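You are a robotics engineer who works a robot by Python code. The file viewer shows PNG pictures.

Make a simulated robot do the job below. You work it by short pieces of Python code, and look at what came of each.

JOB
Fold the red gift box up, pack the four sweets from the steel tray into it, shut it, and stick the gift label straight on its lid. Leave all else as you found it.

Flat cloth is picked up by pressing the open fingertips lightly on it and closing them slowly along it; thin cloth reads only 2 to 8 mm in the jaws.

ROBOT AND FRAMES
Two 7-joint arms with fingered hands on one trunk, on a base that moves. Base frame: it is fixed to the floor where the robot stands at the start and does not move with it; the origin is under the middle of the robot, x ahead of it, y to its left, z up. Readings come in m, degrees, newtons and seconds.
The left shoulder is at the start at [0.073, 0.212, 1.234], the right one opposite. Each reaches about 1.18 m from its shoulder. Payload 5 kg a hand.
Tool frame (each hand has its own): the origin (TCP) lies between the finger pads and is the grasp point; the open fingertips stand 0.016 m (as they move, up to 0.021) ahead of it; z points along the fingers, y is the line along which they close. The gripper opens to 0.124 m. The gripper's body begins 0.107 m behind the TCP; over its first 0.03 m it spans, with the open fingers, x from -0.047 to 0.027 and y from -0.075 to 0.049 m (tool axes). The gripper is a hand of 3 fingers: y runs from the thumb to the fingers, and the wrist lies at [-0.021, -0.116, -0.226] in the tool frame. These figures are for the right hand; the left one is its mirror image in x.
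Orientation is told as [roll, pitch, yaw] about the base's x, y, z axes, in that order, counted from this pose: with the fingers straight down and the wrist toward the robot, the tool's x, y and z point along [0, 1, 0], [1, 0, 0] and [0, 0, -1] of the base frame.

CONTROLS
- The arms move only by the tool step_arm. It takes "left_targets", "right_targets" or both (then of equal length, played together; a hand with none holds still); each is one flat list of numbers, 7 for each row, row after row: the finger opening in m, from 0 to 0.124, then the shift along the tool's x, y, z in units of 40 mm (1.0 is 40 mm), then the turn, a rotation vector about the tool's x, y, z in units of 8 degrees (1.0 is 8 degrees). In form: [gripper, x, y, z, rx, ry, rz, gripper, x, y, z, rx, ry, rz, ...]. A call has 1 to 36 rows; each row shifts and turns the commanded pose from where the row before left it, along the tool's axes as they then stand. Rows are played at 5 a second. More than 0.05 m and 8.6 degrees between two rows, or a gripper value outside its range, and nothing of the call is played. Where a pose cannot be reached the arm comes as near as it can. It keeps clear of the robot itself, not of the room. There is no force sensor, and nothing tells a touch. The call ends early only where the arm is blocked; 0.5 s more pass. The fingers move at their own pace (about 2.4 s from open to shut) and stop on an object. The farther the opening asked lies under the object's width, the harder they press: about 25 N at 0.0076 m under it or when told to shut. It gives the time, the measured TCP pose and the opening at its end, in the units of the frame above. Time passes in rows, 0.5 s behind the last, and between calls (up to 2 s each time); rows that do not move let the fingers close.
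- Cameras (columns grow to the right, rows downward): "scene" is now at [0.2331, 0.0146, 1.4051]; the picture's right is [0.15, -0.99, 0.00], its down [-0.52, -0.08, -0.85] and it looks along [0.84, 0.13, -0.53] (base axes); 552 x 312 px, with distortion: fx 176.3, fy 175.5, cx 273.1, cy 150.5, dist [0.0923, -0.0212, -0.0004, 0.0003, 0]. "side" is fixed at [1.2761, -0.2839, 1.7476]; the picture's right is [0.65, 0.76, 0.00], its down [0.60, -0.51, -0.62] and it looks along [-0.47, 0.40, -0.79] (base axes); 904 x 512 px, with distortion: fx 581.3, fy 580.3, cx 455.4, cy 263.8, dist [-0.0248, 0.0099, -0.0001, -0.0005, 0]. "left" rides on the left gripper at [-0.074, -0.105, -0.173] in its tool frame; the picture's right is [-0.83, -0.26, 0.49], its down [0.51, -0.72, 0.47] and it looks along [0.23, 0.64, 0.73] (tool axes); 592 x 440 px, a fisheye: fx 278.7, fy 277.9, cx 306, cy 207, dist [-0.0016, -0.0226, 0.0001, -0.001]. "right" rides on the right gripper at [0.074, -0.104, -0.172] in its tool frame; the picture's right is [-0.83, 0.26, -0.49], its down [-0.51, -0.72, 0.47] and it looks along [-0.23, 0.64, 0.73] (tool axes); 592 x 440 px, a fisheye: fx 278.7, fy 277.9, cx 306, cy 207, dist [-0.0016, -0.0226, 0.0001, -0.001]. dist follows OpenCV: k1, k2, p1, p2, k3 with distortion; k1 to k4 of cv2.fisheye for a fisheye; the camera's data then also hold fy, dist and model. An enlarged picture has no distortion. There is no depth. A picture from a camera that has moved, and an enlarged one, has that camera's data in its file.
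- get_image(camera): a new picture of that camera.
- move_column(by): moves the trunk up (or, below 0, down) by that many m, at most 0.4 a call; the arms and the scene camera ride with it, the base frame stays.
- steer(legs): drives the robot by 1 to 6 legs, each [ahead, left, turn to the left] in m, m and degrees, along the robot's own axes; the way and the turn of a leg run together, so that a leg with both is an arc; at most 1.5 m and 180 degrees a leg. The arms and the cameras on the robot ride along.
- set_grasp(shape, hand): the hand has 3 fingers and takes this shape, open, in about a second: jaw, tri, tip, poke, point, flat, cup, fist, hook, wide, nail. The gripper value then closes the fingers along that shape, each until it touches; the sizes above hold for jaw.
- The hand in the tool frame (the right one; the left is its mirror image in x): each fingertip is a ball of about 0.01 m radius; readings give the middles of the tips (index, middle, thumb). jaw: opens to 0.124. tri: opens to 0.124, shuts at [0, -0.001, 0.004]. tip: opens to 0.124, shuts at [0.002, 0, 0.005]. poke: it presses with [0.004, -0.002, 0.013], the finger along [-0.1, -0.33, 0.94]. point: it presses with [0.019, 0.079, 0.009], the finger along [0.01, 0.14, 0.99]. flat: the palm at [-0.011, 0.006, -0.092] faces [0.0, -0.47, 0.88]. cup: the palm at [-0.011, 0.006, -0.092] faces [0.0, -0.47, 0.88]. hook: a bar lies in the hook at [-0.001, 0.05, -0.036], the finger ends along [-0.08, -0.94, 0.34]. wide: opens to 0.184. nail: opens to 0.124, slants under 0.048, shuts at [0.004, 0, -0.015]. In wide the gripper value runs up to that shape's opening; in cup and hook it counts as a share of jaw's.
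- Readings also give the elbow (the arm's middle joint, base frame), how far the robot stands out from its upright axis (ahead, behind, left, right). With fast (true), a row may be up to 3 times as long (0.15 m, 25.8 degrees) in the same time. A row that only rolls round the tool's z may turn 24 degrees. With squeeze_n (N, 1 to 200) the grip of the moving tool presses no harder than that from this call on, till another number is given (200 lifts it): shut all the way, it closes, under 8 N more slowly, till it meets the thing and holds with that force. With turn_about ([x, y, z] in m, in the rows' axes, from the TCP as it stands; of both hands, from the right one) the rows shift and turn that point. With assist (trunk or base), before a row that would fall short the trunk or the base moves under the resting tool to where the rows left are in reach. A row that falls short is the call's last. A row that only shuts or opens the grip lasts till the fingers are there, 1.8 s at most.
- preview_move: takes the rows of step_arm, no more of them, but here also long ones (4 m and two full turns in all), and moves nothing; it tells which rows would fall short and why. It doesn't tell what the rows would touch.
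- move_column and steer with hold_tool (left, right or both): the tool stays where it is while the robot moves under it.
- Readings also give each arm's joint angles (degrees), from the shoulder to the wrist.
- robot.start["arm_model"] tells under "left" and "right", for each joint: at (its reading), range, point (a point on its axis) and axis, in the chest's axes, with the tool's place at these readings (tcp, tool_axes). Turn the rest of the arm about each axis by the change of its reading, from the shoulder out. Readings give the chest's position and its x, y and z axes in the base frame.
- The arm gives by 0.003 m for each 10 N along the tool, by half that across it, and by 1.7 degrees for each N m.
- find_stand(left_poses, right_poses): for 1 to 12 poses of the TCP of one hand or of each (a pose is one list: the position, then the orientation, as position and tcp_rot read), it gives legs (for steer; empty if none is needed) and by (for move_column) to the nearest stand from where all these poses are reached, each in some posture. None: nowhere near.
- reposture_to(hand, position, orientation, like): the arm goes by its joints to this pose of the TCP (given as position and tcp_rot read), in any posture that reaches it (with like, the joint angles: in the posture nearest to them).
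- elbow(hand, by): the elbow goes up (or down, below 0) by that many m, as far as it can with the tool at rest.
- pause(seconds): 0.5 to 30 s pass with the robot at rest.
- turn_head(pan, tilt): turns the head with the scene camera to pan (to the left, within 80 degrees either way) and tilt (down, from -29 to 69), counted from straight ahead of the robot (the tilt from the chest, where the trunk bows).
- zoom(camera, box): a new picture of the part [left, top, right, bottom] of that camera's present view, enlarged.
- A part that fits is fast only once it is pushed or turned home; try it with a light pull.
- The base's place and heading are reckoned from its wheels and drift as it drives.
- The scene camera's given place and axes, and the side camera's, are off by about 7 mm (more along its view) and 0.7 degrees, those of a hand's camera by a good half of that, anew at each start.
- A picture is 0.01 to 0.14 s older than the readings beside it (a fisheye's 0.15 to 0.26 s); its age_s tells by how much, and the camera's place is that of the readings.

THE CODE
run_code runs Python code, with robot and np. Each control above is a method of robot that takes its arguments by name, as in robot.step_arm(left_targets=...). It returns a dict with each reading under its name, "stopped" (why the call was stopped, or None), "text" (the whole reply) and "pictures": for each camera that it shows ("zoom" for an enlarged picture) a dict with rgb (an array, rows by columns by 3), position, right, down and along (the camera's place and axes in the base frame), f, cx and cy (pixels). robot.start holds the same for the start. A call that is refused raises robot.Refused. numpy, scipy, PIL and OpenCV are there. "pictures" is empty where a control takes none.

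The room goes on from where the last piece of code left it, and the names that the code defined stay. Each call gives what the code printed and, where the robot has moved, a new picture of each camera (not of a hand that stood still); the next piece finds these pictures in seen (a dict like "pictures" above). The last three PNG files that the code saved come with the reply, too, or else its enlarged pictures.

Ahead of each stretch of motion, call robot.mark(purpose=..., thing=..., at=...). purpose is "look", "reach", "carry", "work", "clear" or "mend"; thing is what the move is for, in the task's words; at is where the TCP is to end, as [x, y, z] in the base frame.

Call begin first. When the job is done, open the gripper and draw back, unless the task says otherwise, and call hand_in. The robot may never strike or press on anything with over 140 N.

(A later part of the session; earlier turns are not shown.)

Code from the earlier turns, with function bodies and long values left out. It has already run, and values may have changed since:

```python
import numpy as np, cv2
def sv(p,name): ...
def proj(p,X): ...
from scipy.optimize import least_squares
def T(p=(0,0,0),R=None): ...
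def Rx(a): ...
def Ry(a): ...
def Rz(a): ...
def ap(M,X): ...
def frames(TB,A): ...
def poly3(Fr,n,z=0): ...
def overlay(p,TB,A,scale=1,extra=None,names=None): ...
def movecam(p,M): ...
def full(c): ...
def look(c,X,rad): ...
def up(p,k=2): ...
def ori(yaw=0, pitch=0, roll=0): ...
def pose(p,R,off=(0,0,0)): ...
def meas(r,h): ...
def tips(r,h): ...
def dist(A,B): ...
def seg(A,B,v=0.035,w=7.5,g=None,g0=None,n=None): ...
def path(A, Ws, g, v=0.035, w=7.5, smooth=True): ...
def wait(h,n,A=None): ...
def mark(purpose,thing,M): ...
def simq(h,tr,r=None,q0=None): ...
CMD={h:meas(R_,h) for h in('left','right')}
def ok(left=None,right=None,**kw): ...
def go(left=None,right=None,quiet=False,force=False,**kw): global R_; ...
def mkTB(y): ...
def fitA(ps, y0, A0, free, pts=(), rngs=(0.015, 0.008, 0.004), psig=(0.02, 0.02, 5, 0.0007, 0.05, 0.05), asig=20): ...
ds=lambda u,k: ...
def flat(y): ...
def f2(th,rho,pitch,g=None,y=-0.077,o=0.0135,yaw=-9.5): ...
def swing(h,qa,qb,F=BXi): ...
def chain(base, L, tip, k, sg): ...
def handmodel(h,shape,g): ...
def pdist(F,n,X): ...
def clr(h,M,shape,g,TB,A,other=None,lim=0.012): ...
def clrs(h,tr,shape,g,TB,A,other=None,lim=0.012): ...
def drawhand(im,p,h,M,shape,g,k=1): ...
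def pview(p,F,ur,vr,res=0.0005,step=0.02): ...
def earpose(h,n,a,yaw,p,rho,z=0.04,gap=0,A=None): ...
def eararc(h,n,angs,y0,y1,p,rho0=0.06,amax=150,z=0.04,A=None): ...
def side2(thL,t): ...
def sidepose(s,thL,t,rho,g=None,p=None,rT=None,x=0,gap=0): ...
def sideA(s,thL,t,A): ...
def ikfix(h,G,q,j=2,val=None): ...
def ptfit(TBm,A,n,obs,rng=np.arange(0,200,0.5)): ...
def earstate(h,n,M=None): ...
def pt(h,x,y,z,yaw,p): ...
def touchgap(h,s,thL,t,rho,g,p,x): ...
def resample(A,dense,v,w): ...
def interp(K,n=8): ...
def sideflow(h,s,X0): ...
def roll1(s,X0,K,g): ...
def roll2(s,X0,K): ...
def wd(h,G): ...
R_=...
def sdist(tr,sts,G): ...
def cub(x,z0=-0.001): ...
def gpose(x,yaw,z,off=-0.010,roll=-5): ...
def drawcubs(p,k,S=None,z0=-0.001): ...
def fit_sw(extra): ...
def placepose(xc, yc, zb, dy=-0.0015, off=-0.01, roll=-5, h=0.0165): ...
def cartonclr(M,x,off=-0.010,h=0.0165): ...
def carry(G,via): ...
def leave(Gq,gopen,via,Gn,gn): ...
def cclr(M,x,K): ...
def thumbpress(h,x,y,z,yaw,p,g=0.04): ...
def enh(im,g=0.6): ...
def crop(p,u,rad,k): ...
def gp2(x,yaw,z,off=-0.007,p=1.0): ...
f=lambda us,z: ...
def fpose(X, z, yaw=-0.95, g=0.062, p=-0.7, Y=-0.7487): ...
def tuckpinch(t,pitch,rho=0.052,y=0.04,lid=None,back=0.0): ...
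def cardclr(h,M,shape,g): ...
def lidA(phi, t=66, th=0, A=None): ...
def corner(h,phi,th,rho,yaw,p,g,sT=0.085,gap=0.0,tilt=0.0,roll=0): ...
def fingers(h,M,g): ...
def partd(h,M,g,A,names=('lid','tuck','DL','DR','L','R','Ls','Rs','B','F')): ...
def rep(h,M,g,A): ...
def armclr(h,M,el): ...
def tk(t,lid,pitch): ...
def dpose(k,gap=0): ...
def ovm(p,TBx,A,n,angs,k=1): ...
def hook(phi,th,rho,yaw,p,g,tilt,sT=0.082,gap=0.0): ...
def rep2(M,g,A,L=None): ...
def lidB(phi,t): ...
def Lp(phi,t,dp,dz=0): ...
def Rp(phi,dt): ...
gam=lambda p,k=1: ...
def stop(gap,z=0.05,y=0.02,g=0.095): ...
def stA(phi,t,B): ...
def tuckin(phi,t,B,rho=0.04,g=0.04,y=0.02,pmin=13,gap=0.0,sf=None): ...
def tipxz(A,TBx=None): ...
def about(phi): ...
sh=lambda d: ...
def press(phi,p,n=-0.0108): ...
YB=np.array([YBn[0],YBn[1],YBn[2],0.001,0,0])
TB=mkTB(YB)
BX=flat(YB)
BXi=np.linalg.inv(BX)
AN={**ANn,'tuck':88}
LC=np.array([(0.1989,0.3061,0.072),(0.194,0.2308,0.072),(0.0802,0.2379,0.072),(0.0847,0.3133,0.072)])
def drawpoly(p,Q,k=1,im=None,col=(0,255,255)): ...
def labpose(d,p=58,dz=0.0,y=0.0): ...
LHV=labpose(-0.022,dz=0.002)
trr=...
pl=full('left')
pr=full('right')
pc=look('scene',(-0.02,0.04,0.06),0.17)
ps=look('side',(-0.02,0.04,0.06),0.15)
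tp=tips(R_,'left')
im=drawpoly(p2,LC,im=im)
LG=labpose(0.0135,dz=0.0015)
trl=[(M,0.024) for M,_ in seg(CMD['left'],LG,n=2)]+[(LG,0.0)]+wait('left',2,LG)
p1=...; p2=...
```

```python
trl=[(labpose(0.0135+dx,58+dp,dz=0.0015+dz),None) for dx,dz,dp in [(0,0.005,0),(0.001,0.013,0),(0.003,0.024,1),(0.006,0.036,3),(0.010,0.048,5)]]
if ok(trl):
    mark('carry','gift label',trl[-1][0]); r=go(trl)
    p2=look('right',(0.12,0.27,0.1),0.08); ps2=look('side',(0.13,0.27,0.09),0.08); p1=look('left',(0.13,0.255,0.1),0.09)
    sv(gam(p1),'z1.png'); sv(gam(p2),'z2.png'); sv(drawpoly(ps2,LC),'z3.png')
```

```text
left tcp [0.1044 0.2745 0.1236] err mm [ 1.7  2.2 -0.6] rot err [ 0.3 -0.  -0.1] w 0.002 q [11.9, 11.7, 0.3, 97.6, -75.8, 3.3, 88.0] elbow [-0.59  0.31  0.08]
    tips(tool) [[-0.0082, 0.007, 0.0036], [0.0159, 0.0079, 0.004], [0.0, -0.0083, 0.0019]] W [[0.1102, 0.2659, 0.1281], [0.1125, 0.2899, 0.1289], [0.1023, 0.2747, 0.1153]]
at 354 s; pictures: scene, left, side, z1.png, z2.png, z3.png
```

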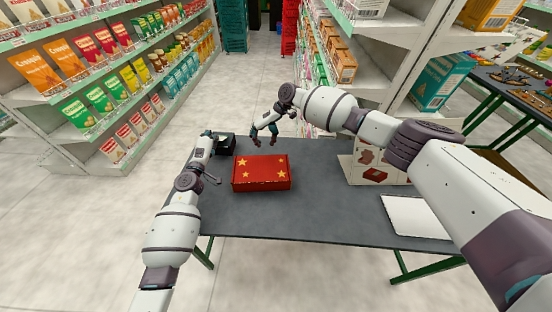

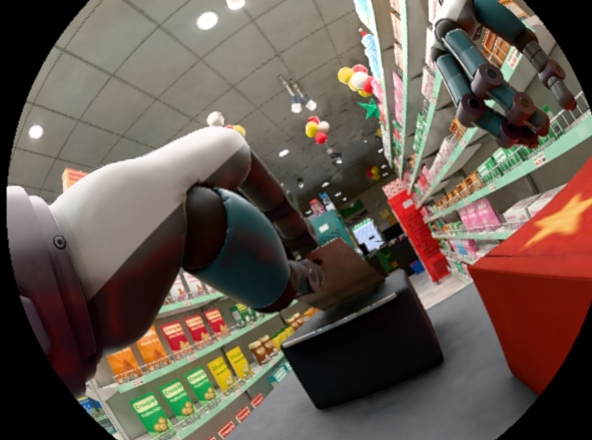

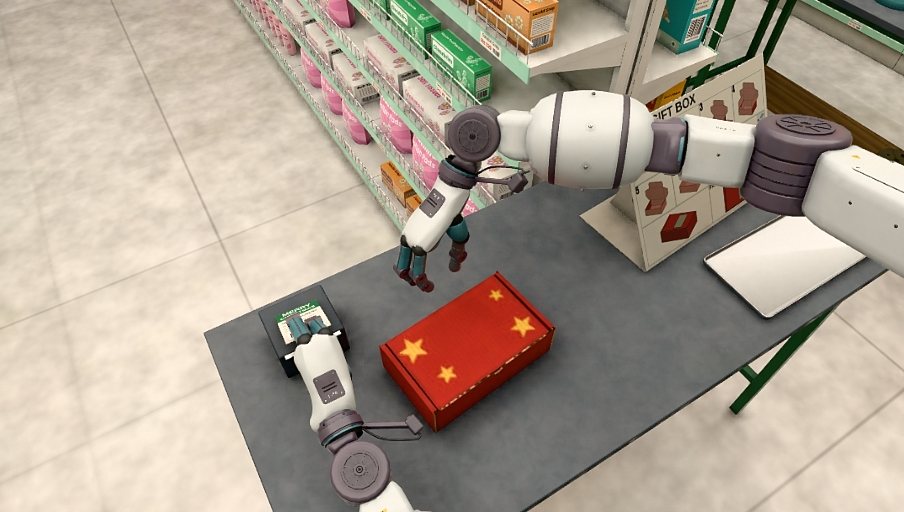

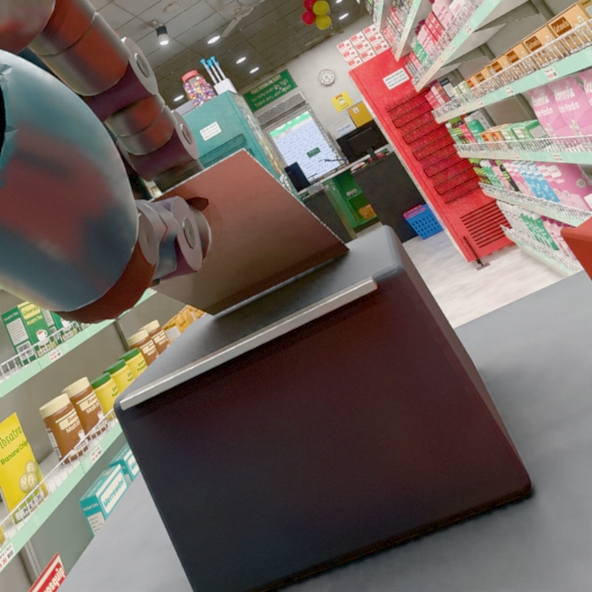

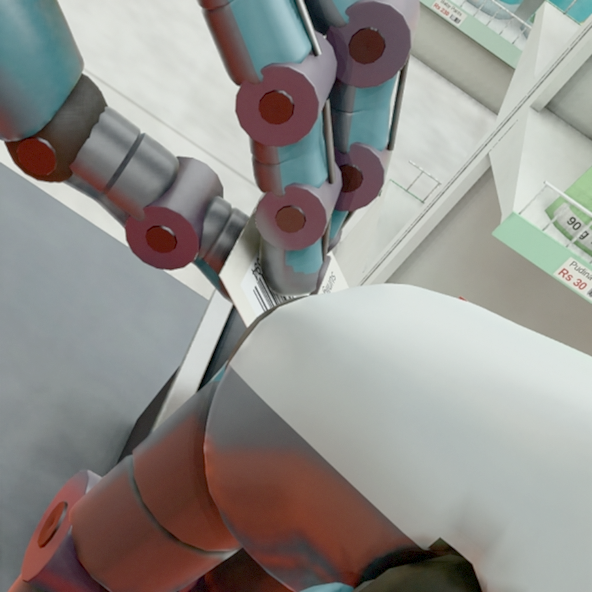

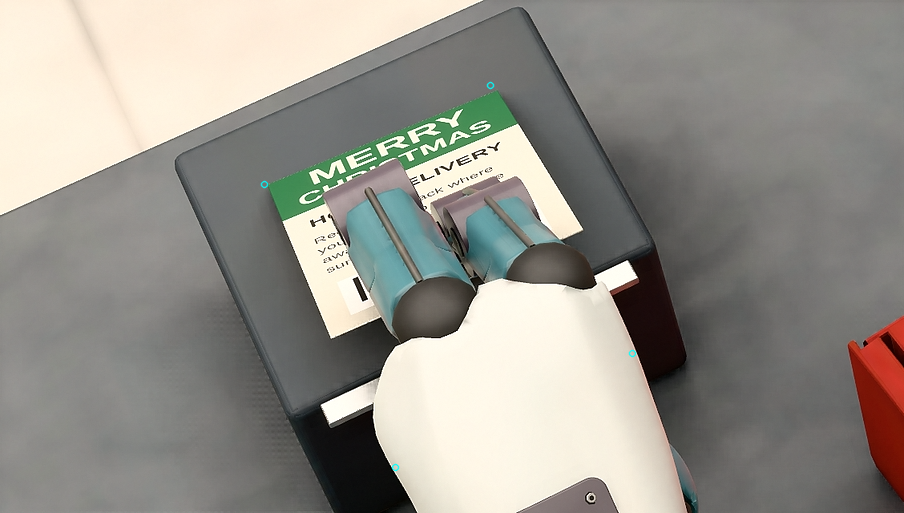

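```python
src='''
LW_,LL_=0.0755,0.1142
LCL=np.array([(LL_/2,LW_/2,0),(LL_/2,-LW_/2,0),(-LL_/2,-LW_/2,0),(-LL_/2,LW_/2,0)])  # far left, far right, near right, near left
def labM(x): return T(x[:3],Rz(x[3])@Ry(x[4])@Rx(x[5]))
def labfit(obs,x0):
    def fun(x):
        X=ap(labM(x),LCL); return np.concatenate([(proj(p,X[i])[0]-uv)*np.linalg.norm(X[i]-p['position'])/p['f']/0.001*w for p,i,uv,w in obs]+[(x-x0)/np.array([.02,.02,.02,20,20,20])*0.2])
    s=least_squares(fun,np.array(x0,float),x_scale=[.001]*3+[1]*3); print('label',np.round(s.x,4),'res',np.round(s.fun[:-6],1)); return s.x
'''
open('lib8.py','a').write(src); exec(src)
xl=labfit([(ps2,0,(270,183),1),(ps2,1,(497,91),1),(ps2,2,(582,231),1),(ps2,3,(331,338),1),(p1,2,(245,150),1),(p1,1,(349,251),1),(p1,0,(213,316),1)],np.array([0.143,0.27,0.1,-3.6,27,0]))
KL=np.linalg.inv(meas(R_,'left'))@labM(xl); print(np.round(KL,4)); print(ap(labM(xl),LCL))
print('pin in label',ap(np.linalg.inv(labM(xl)),tips(R_,'left')))
# lid top
print(ap(BXi,poly3(frames(TB,{**AN,'B':91.5,'lid':89}),'lid',-0.002)))
```

```text
label [ 0.1439  0.2719  0.101  -4.9759 28.8641  0.7717] res [-0.7  0.1  0.  -0.2  0.4  0.   0.2 -0.1 -0.6  0.1  0.6 -0.1  0.   0.1]
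[[-0.0223  0.9996 -0.0194 -0.0002]
 [-0.0326  0.0187  0.9993 -0.0021]
 [ 0.9992  0.023   0.0321  0.0455]
 [ 0.      0.      0.      1.    ]]
[[0.1972 0.3051 0.0739]
 [0.1902 0.23   0.073 ]
 [0.0906 0.2386 0.1282]
 [0.0976 0.3138 0.1291]]
pin in label [[-0.042  -0.0088  0.0079]
 [-0.0422  0.0153  0.0083]
 [-0.0434 -0.0009 -0.0076]]
[[ 0.0752  0.1175  0.0755]
 [-0.0743  0.1175  0.0742]
 [-0.0743 -0.1175  0.0742]
 [ 0.0752 -0.1175  0.0755]]
at 354 s; pictures: none, as the robot has not moved
```

```python
def labat(x,y,z,al,yaw=0,K=None):
    # far edge's middle at (x,y,z) in the box, near end raised by al
    return BX@pose((x,y,z),Rz(yaw)@Ry(al),(LL_/2,0,0))@np.linalg.inv(KL if K is None else K)
print('far edge now',ap(BXi@CMD['left']@KL,(LL_/2,0,0)))
LH2=labat(0.0575,-0.020,0.086,25)
up1=T((0,0,0.012))@CMD['left']
trl=[(T((0,0,0.006))@CMD['left'],None)]+path(T((0,0,0.006))@CMD['left'],[T((-0.004,0,0.024))@CMD['left'],labat(0.085,0.165,0.108,28,-4),labat(0.052,0.04,0.102,26),labat(0.056,-0.018,0.094,25)],None,v=0.032)+[(LH2,None)]
N2,X2,r2=handmodel('right','jaw',0.04); X2=ap(CMD['right'],X2); grid=np.array([(a*LL_/2,b*LW_/2,0) for a in np.linspace(-1,1,9) for b in np.linspace(-1,1,7)])
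sq=simq('left',trl)
for (M,_),(q,e,el) in zip(trl,sq):
    P=ap(M@KL,grid); print(np.round(M[:3,3],3),round(P[:,2].min(),3),round((np.linalg.norm(P[:,None]-X2[None],axis=2)-r2).min()*1000),clr('left',M,'jaw',0.0,TB,AN,other=('right',CMD['right'],'jaw',0.04),lim=0.03),np.round(q),armclr('left',M,el)[1])
print(clr('left',labat(0.0575,-0.020,0.075,25),'jaw',0.0,TB,AN,lim=0.04),ok(trl))
```

```text
far edge now [0.2285 0.2032 0.0741]
[0.103 0.272 0.13 ] 0.08 141 {'L/cam': 29, 'Ls/cam': 29} [ 12.  15.  -3.  99. -74.  -1.  89.] 29
[0.082 0.266 0.147] 0.097 132 {} [ 10.  22.  -9. 104. -69. -10.  90.] 45
[0.053 0.254 0.151] 0.101 122 {} [  7.  22. -10. 108. -68. -13.  88.] 44
[0.024 0.243 0.153] 0.103 115 {} [  4.  21. -10. 112. -69. -15.  86.] 41
[-0.004  0.228  0.154] 0.105 105 {} [  0.  20. -10. 115. -70. -16.  85.] 37
[-0.028  0.208  0.155] 0.106 91 {} [ -2.  17. -11. 118. -74. -18.  85.] 33
[-0.044  0.181  0.154] 0.106 72 {} [ -4.  14. -13. 119. -78. -20.  85.] 29
[-0.052  0.151  0.152] 0.105 53 {} [ -4.  12. -16. 119. -83. -22.  86.] 25
[-0.058  0.12   0.15 ] 0.103 40 {} [ -4.  11. -20. 119. -88. -26.  88.] 23
[-0.062  0.089  0.147] 0.101 39 {} [ -3.  10. -24. 117. -91. -30.  89.] 20
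[-0.062  0.057  0.143] 0.098 41 {} [ -1.  10. -29. 115. -93. -34.  90.] 18
[-0.058  0.026  0.138] 0.094 41 {} [  1.   9. -33. 113. -95. -38.  90.] 15
[-0.057  0.025  0.13 ] 0.086 45 {} [  3.  11. -35. 112. -95. -41.  92.] 16
{'F/thumb': 23, 'F/thumbtip': 25, 'lid/thumb': 22, 'lid/thumbtip': 23, 'tuck/thumb': 25, 'tuck/thumbtip': 25} True
at 354 s; pictures: scene, side
```

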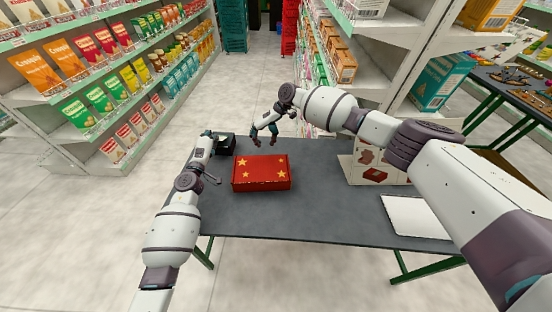

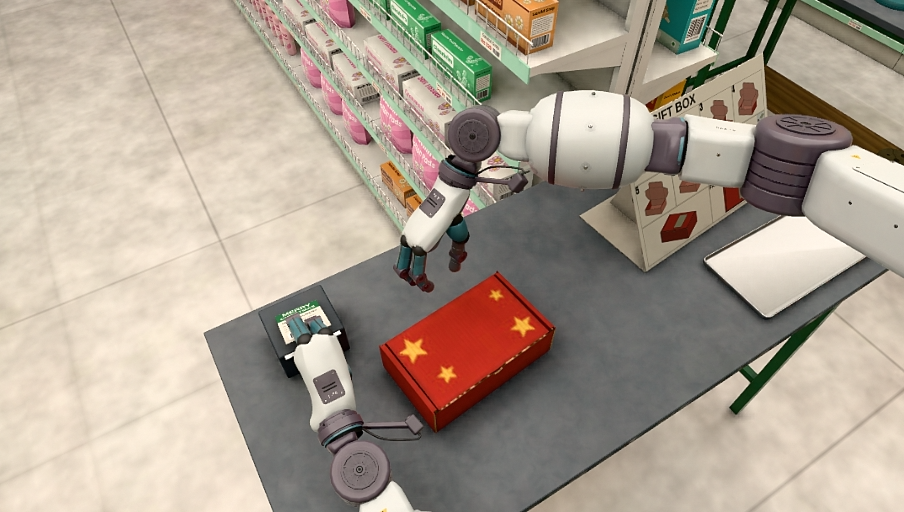

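```python
mark('carry','gift label',LH2); r=go(trl)
pl=full('left'); pr=full('right'); pc=look('scene',(-0.02,0.04,0.06),0.17); ps=look('side',(-0.02,0.04,0.06),0.15)
Q=ap(meas(R_,'left')@KL,LCL); prz=look('right',ap(BX,(0.0,-0.02,0.08)),0.12)
sv(drawpoly(prz,Q,2),'z1.png'); sv(drawpoly(ps,Q),'z2.png'); sv(drawpoly(pl,Q,2),'z3.png')
```

```text
left tcp [-0.0541  0.0249  0.1293] err mm [ 2.5  0.3 -0.7] rot err [ 0.1 -0.1  0.2] w 0.0012 q [4.3, 12.6, -36.8, 110.9, -93.8, -43.3, 91.9] elbow [-0.65  0.29  0.08]
    tips(tool) [[-0.0093, 0.0063, 0.0047], [0.0159, 0.0079, 0.004], [-0.0004, -0.0088, 0.0023]] W [[-0.0465, 0.0164, 0.1333], [-0.049, 0.0414, 0.1349], [-0.0554, 0.0243, 0.1203]]
at 357 s; pictures: scene, left, side, z1.png, z2.png, z3.png
```

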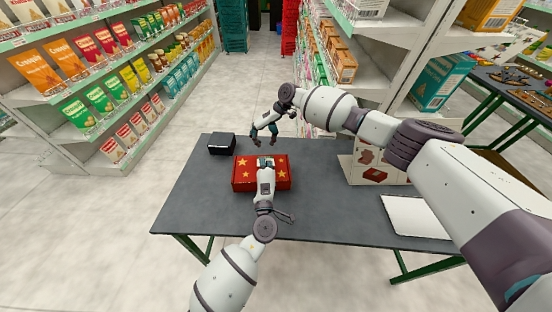

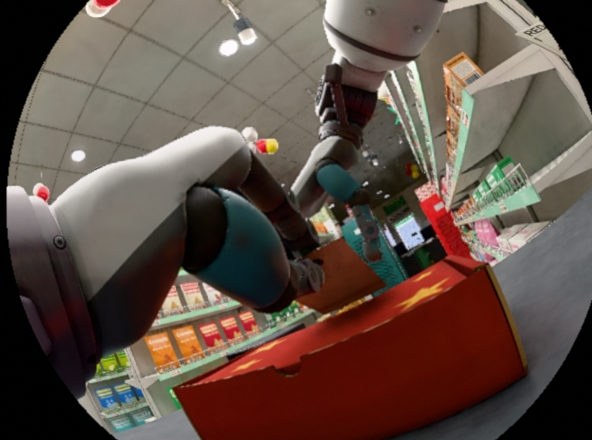

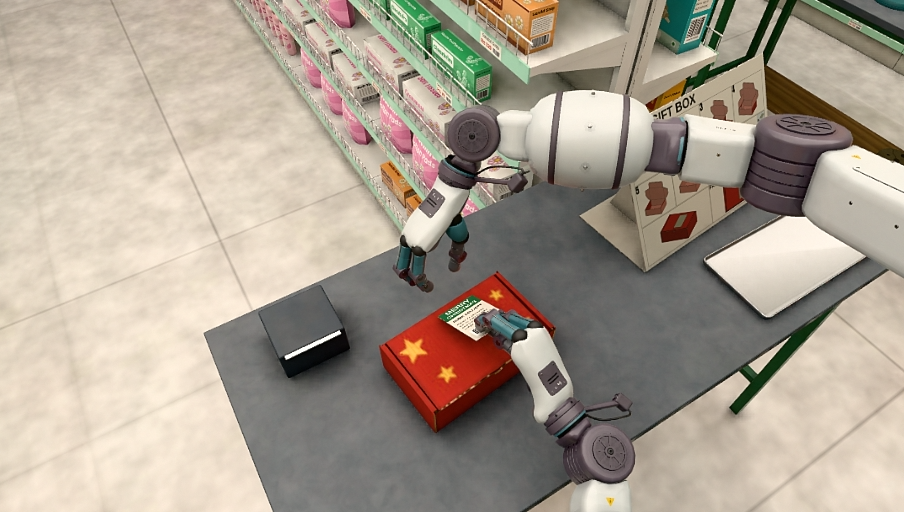

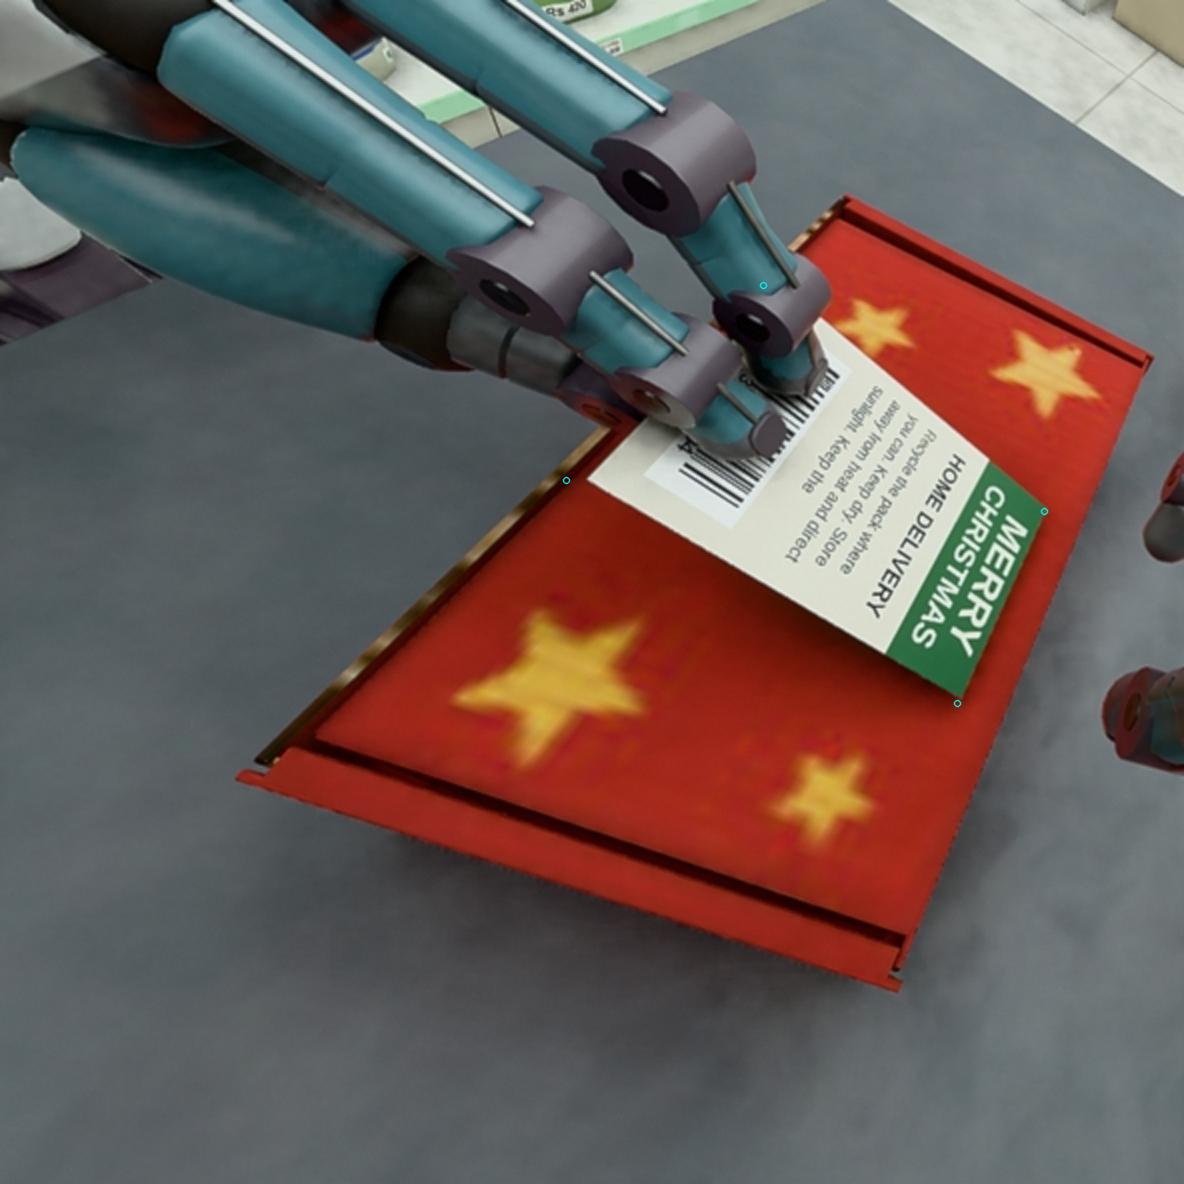

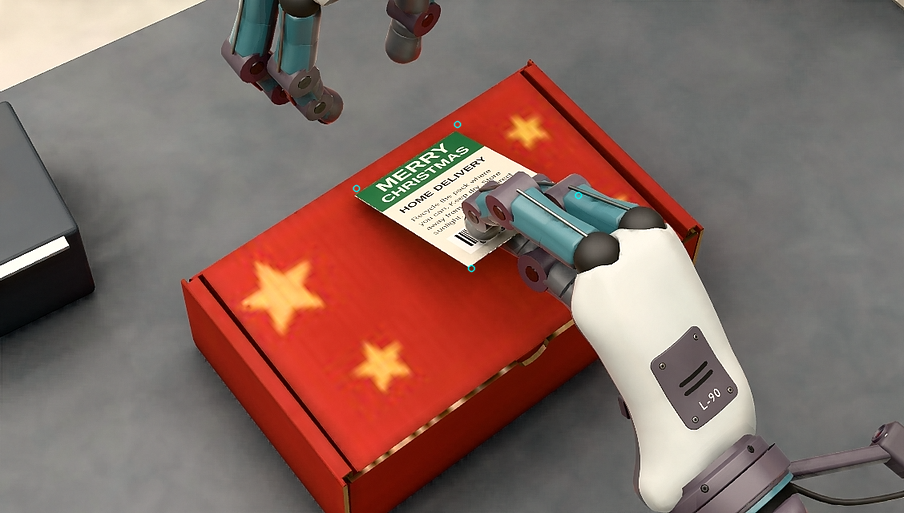

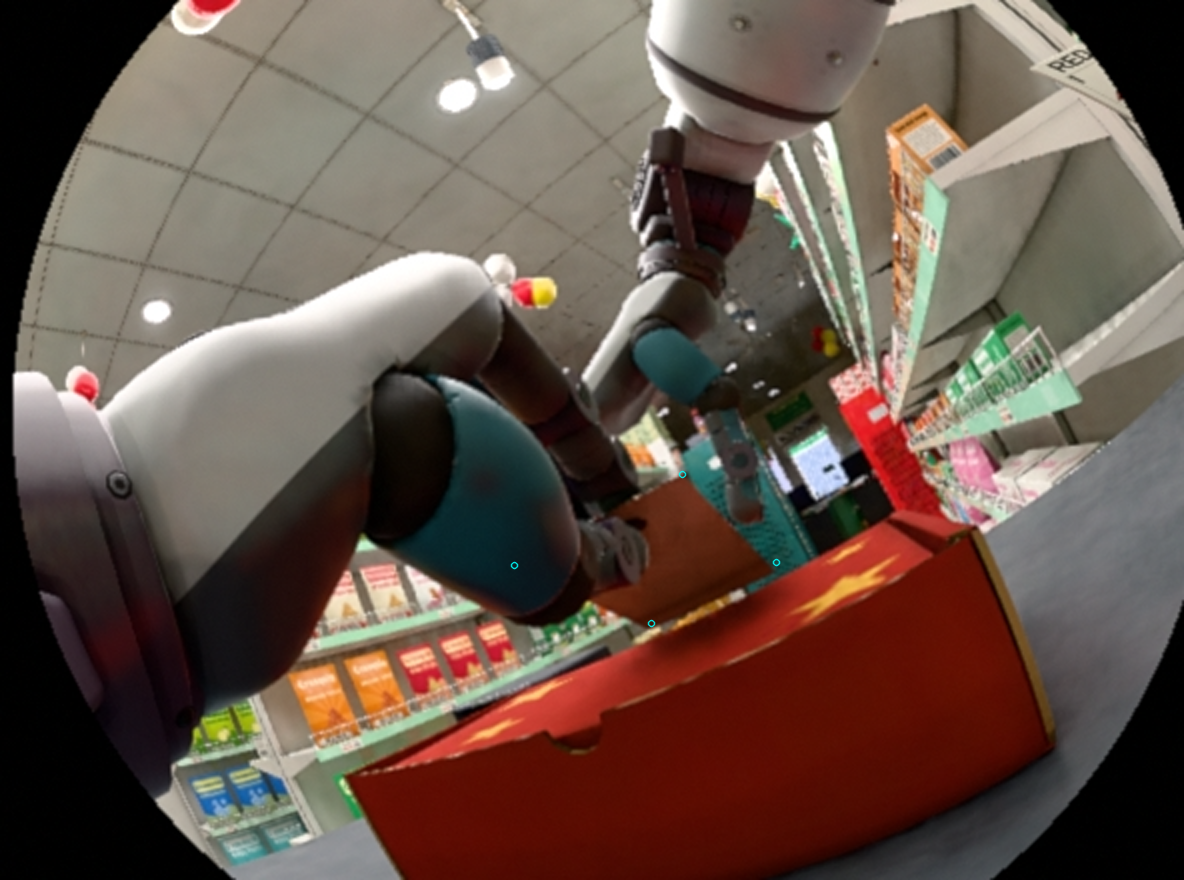

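```python
AN={**AN,'B':91.5,'lid':89.2,'tuck':88,'DL':88,'DR':88}
def inbox(p,y0=None):
    y,_=fitA([p],YB if y0 is None else y0,AN,[],rngs=(0.006,0.003),psig=(0.01,0.01,3,0.002,0.4,0.4)); q=movecam(p,np.linalg.inv(mkTB(y))); return q,y
qs,ys=inbox(ps); qr,yr=inbox(prz); ql,yl=inbox(pl)
xl=labfit([(qs,0,(356,196),1),(qs,1,(457,132),1),(qs,3,(469,268),1),(qr,0,ds((1043,508),2),1),(qr,1,ds((959,698),2),1),(qr,2,ds((587,480),2),1)],np.array([0.005,-0.02,0.107,0,27,0]))
print(np.round(ap(labM(xl),LCL),4))
I4=np.eye(4)
sv(drawpoly(qr,ap(labM(xl),LCL),2,im=overlay(qr,I4,AN,2,names=['lid','Ls','Rs','F'])),'z1.png'); sv(drawpoly(qs,ap(labM(xl),LCL),im=overlay(qs,I4,AN,1,names=['lid','Ls','Rs','F'])),'z2.png')
sv(drawpoly(ql,ap(labM(xl),LCL),2,im=overlay(ql,I4,AN,2,names=['lid','F'])),'z3.png')
```

```text
pose [-0.0234  0.0479  3.6989  0.0018  0.0144 -0.0782] n [196] med 0.62 {}
pose [-0.0222  0.0486  3.8597  0.0011 -0.0381  0.1534] n [129] med 0.34 {}
pose [-0.0241  0.0486  3.7993  0.0015 -0.3398 -0.0776] n [166] med 0.41 {}
label [ 0.0087 -0.0181  0.1062  0.851  27.8501  0.521 ] res [-0.9  0.3 -1.4 -0.3 -0.8 -0.3 -0.4  0.8 -0.2  0.2 -1.3 -0.1]
[[ 0.0587  0.0204  0.0798]
 [ 0.0595 -0.0551  0.0792]
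 [-0.0414 -0.0566  0.1326]
 [-0.0422  0.0189  0.1332]]
at 357 s; pictures: z1.png, z2.png, z3.png
```

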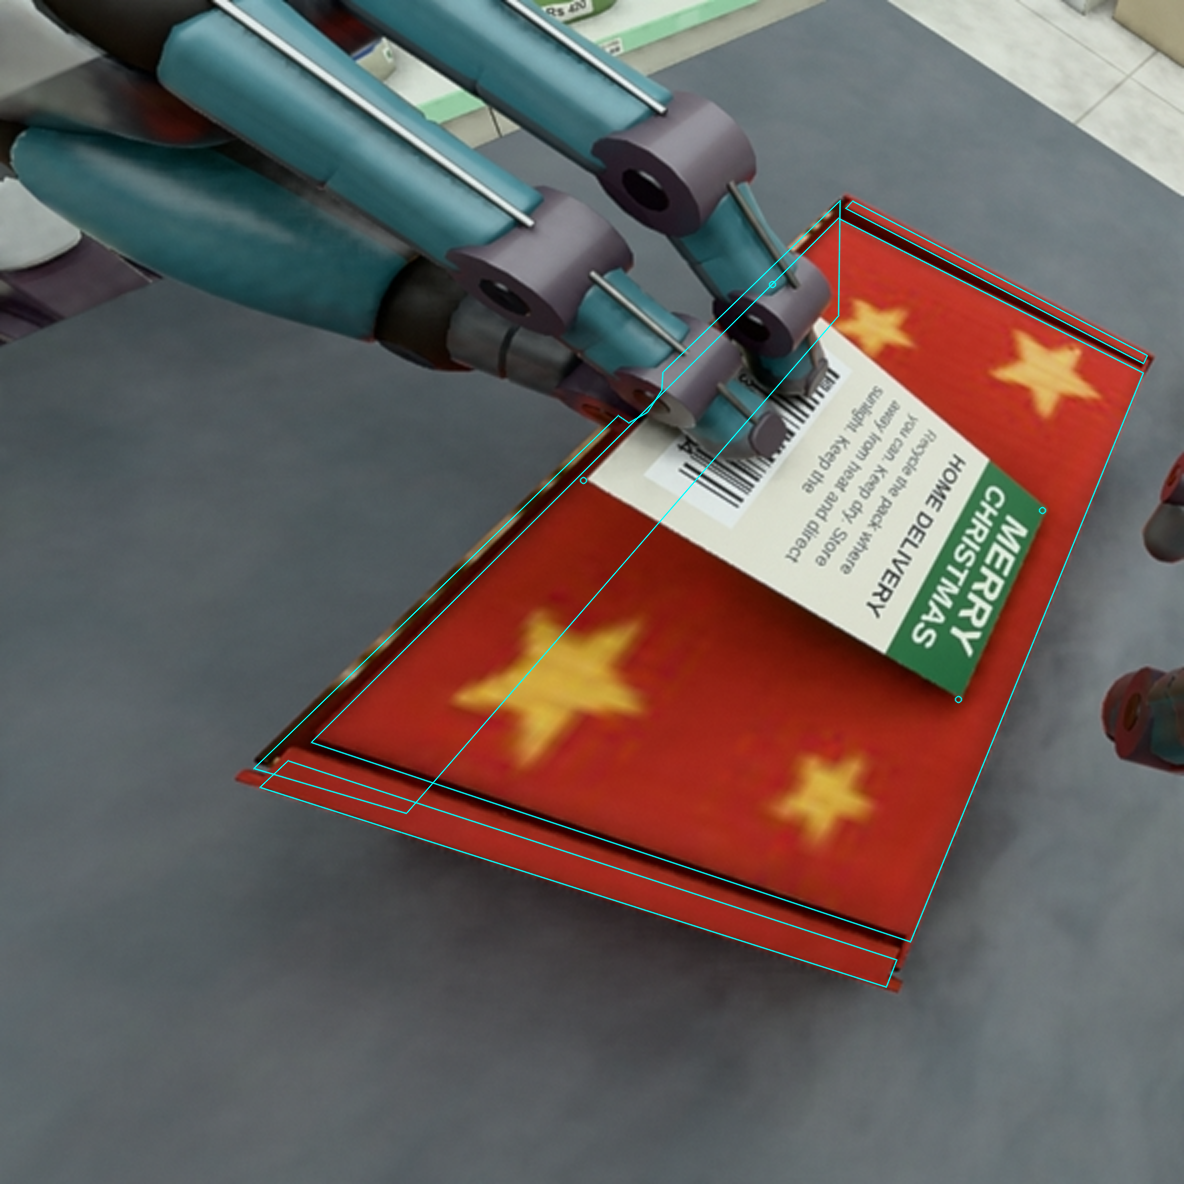

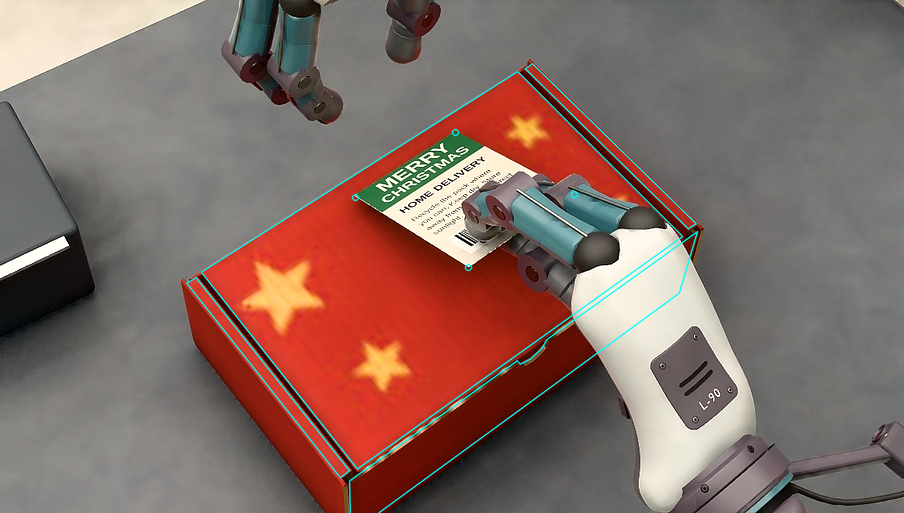

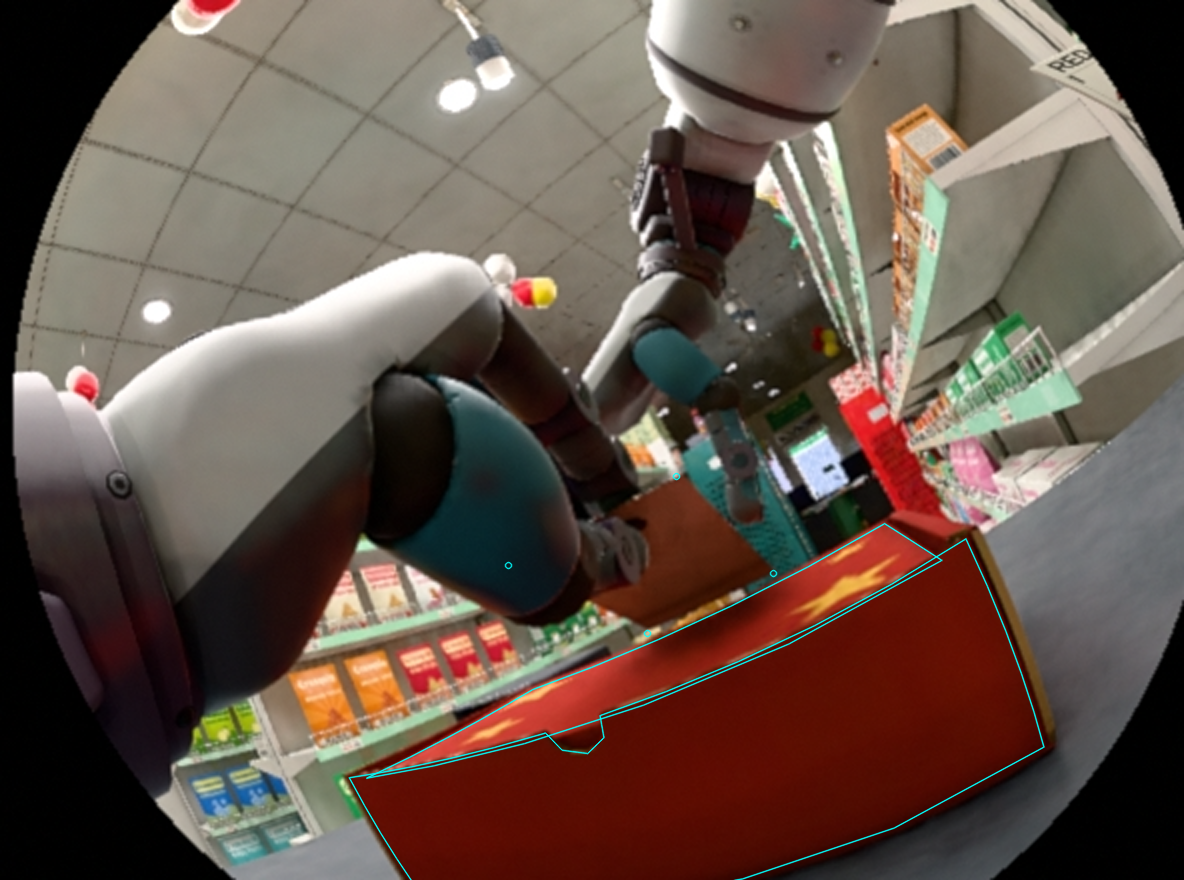

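```python
xl=labfit([(qs,0,(356,196),1),(qs,1,(457,132),1),(qs,3,(469,268),1),(qr,0,ds((1043,508),2),1.5),(qr,1,ds((959,698),2),1.5),(qr,2,ds((587,480),2),1.5),(ql,2,ds((683,477),2),0.6),(ql,1,ds((774,570),2),0.6),(ql,0,ds((650,630),2),0.6)],xl)
Q=ap(labM(xl),LCL); print(np.round(Q,4),'far edge yaw',np.degrees(np.arctan2(Q[1,0]-Q[0,0],Q[0,1]-Q[1,1])))
YB=np.array([-0.0229,0.0483,3.8,0.0013,0,0]); TB=mkTB(YB); BX=flat(YB); BXi=np.linalg.inv(BX); ZL=0.0013+0.0752
KLc=np.linalg.inv(CMD['left'])@TB@labM(xl)
LD=labat(0.0575,-0.020,ZL-0.0003,25,K=KLc); print(np.round(LD[:3,3]-CMD['left'][:3,3],4),dist(LD,CMD['left']),clr('left',LD,'jaw',0.0,TB,AN,lim=0.03))
def rpress(x,z,y=-0.020): return BX@pose((x,y,z),Ry(-6)@ori(81.5,0),(0.0045,-0.001,0.005))
al=np.radians(25); RP=rpress(0.0575-0.012*np.cos(al)+0.0105*np.sin(al),ZL+0.012*np.sin(al)+0.0105*np.cos(al)-0.0003)
trl=seg(CMD['left'],LD,n=3)
trr=path(CMD['right'],[sh((0.012,0,0.022))@RP,sh((0.002,0,0.007))@RP],None,v=0.02,w=6)+[(sh((0,0,0.002))@RP,None),(RP,None)]
print(len(trr),clr('right',RP,'jaw',0.04,TB,AN,other=('left',LD,'jaw',0.0),lim=0.05))
if ok(trl,trr):
    mark('carry','gift label',LD); r=go(trl,trr)
    pl=full('left'); pr=full('right'); ps=look('side',ap(BX,(0.02,-0.02,0.08)),0.07); prz=look('right',ap(BX,(0.02,-0.02,0.08)),0.08)
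    sv(up(prz,2),'z1.png'); sv(ps,'z2.png'); sv(gam(look('left',ap(BX,(0.03,-0.03,0.085)),0.08)),'z3.png')
```

```text
label [ 0.0089 -0.018   0.1062  0.8903 27.7219  0.5685] res [-1.1  0.1 -1.6 -0.5 -0.9 -0.4 -0.1  1.1  0.2  0.3 -1.6  0.1 -1.3 -0.2 -0.3  1.  -0.9  0.8]
[[ 0.059   0.0205  0.08  ]
 [ 0.0598 -0.055   0.0793]
 [-0.0413 -0.0566  0.1325]
 [-0.0421  0.0189  0.1331]] far edge yaw 0.6257977694663732
[-0.0041 -0.0016 -0.0093] (np.float64(0.01027728941504337), np.float64(2.841636937961537)) {'F/thumb': 23, 'F/thumbtip': 24, 'lid/thumb': 21, 'lid/thumbtip': 22, 'tuck/thumb': 23, 'tuck/thumbtip': 24}
6 {'B/index': 32, 'B/indextip': 18, 'B/middle': 26, 'B/middletip': 8, 'B/thumb': 40, 'B/thumbtip': 18, 'lid/index': 23, 'lid/indextip': 5, 'lid/middle': 25, 'lid/middletip': 7, 'lid/thumb': 30, 'lid/thumbtip': 6, 'hand/thumb': 40, 'hand/thumbtip': 46}
left tcp [-0.0592  0.0232  0.1187] err mm [ 1.5  0.2 -2. ] rot err [ 0.4 -0.2  0.4] w 0.0012 q [4.7, 14.1, -38.6, 108.5, -99.5, -45.5, 98.9] elbow [-0.65  0.3   0.08]
    tips(tool) [[-0.0088, 0.0069, 0.0054], [0.0159, 0.0079, 0.004], [-0.0006, -0.0092, 0.0016]] W [[-0.051, 0.0152, 0.1234], [-0.0542, 0.0397, 0.1245], [-0.0608, 0.0224, 0.1095]]
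right tcp [0.0332 0.0303 0.0967] err mm [-0.1 -2.1  0.4] rot err [-0.2 -0.1  0. ] w 0.0404 q [74.9, 32.5, -82.0, 88.8, 86.6, -49.2, -37.5] elbow [-0.25 -0.44  0.38]
    tips(tool) [[0.0088, 0.0288, 0.0044], [-0.0158, 0.0284, 0.0048], [-0.0002, -0.031, 0.003]] W [[0.0273, 0.0597, 0.0917], [0.0517, 0.0573, 0.0939], [0.0313, -0.0006, 0.0933]]
at 358 s; pictures: scene, right, left, side, z1.png, z2.png, z3.png
```

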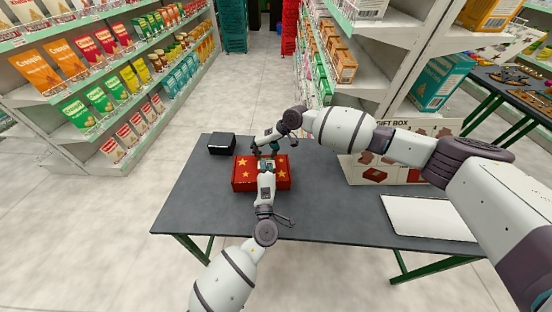

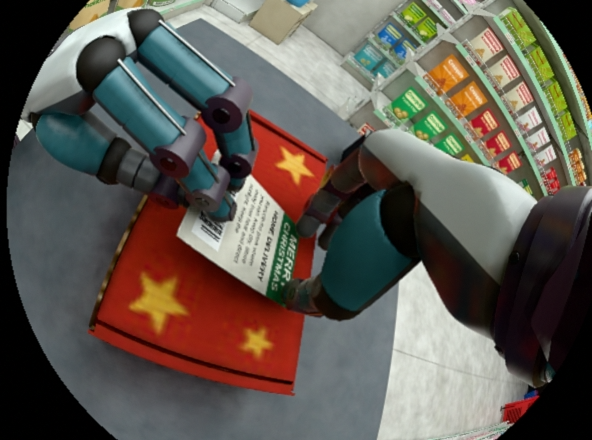

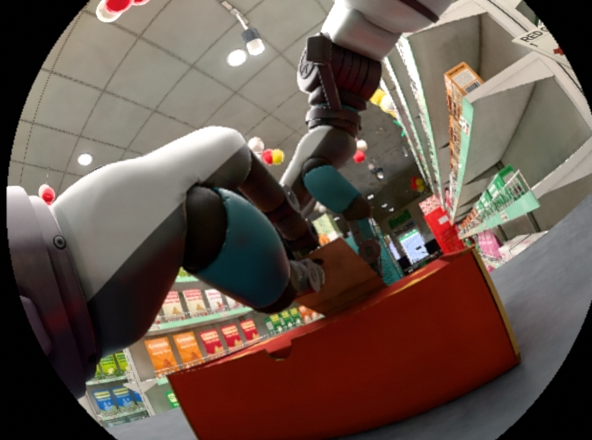

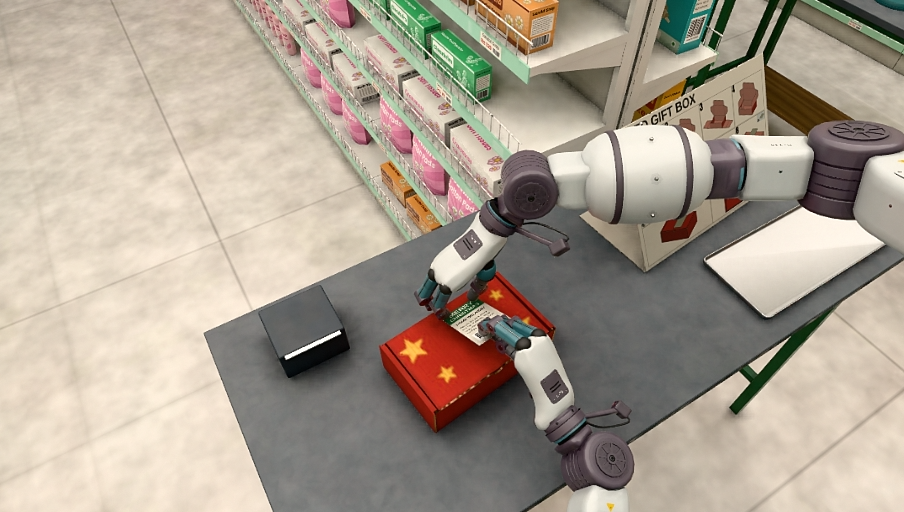

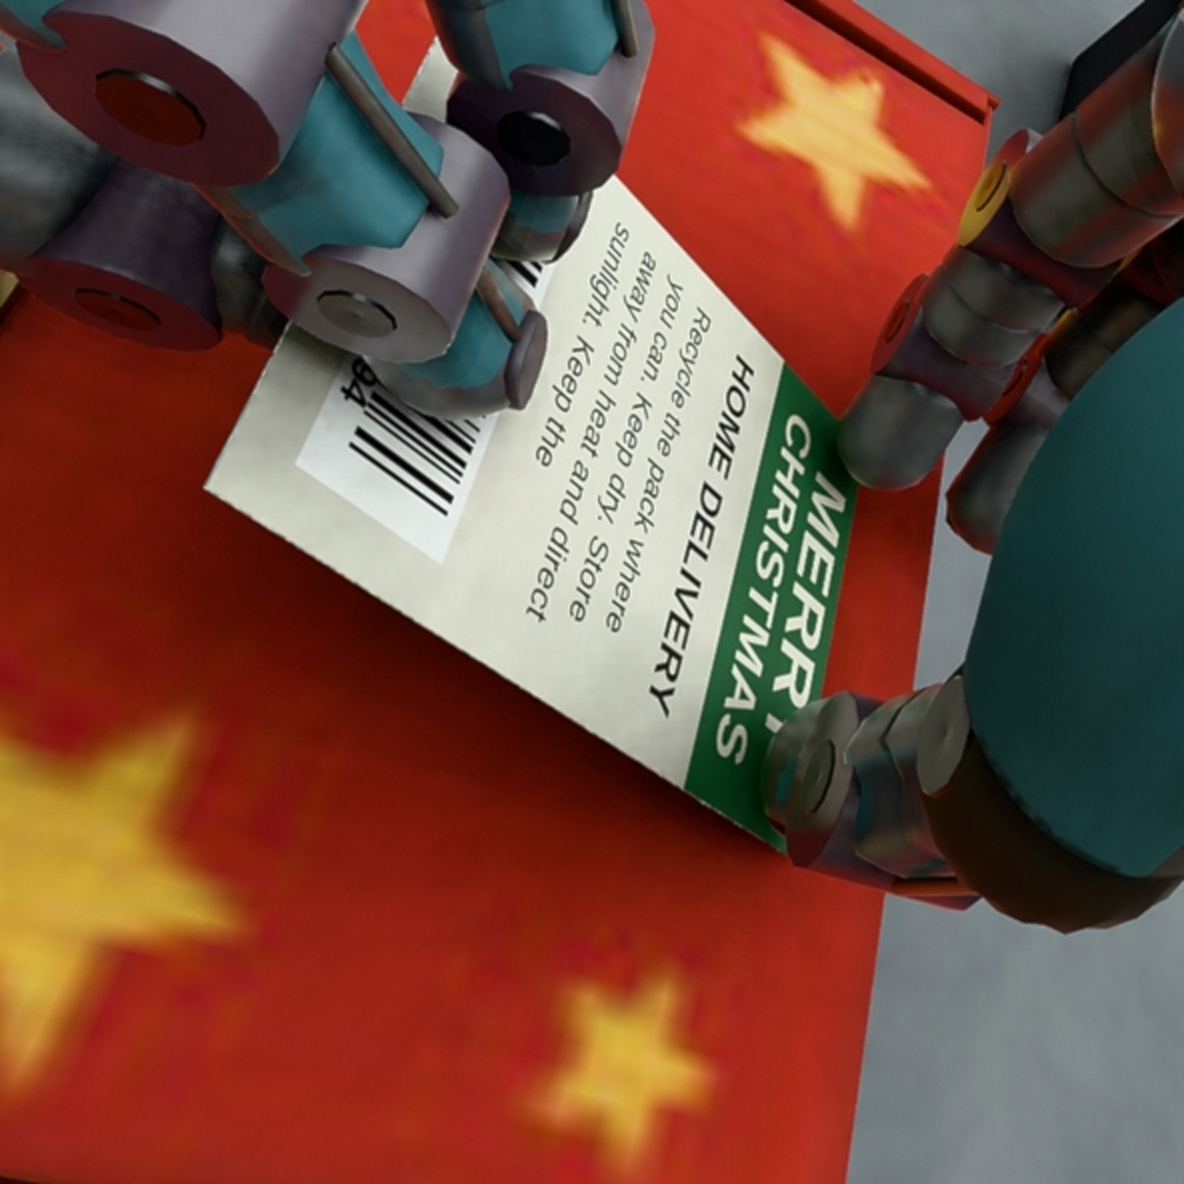

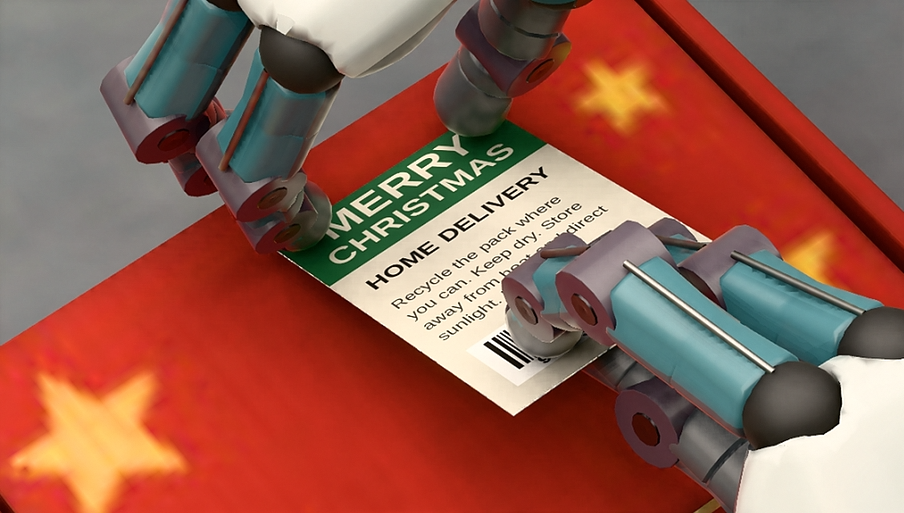

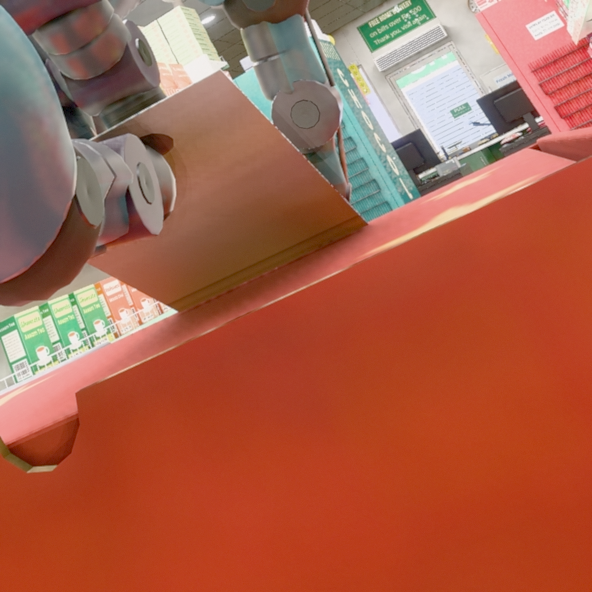

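```python
LCL=np.r_[LCL[:4],[(LL_/2-0.0295,LW_/2,0),(LL_/2-0.0295,-LW_/2,0)]]
plz=look('left',ap(BX,(0.03,-0.03,0.085)),0.08)
x0=np.r_[ap(BX,(0.006,-0.02,0.1)),3.8,25,0]
xw=labfit([(prz,2,ds((205,488),2),2),(prz,5,ds((684,788),2),2),(prz,4,ds((784,361),2),2),(ps,3,(513,415),0.7),(ps,4,(331,286),0.7),(ps,5,(547,143),0.7),(plz,2,(222,69),0.4),(plz,1,(369,224),0.4),(plz,0,(179,312),0.4)],x0)
Lm=labM(xw); print(np.round(ap(BXi@Lm,LCL),4))
tr_=tips(R_,'right'); print('right tips in label',np.round(ap(np.linalg.inv(Lm),tr_),4),'box',np.round(ap(BXi,tr_),4))
im=drawpoly(prz,ap(Lm,LCL),2)
for x in tr_:
    u=(proj(prz,x)[0]+0.5)*2-0.5; cv2.circle(im,(int(u[0]),int(u[1])),int(2*0.0095*prz['f']/((x-prz['position'])@prz['along'])),(0,255,0),1,cv2.LINE_AA)
sv(im,'z1.png'); pz=look('side',ap(BX,(0.05,-0.02,0.08)),0.035); sv(drawpoly(pz,ap(Lm,LCL),im=gam(pz)),'z2.png')
```

```text
label [-0.0158  0.0268  0.0999  4.2011 25.9128  0.0912] res [-0.6 -0.4  0.3  0.7 -0.7 -0.3 -0.5 -1.2 -1.1 -0.5 -1.2 -0.5 -0.2  0.1 -0.4  0.3  0.   0.3]
[[ 0.0568  0.0161  0.075 ]
 [ 0.0573 -0.0594  0.0748]
 [-0.0454 -0.0601  0.1248]
 [-0.0459  0.0154  0.1249]
 [ 0.0303  0.016   0.0878]
 [ 0.0307 -0.0595  0.0877]]
right tips in label [[ 0.0444  0.0297  0.0125]
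 [ 0.0652  0.0256  0.025 ]
 [ 0.0433 -0.0307  0.0138]] box [[ 0.0509  0.0081  0.0917]
 [ 0.075   0.004   0.0939]
 [ 0.0508 -0.0524  0.0933]]
at 358 s; pictures: z1.png, z2.png
```

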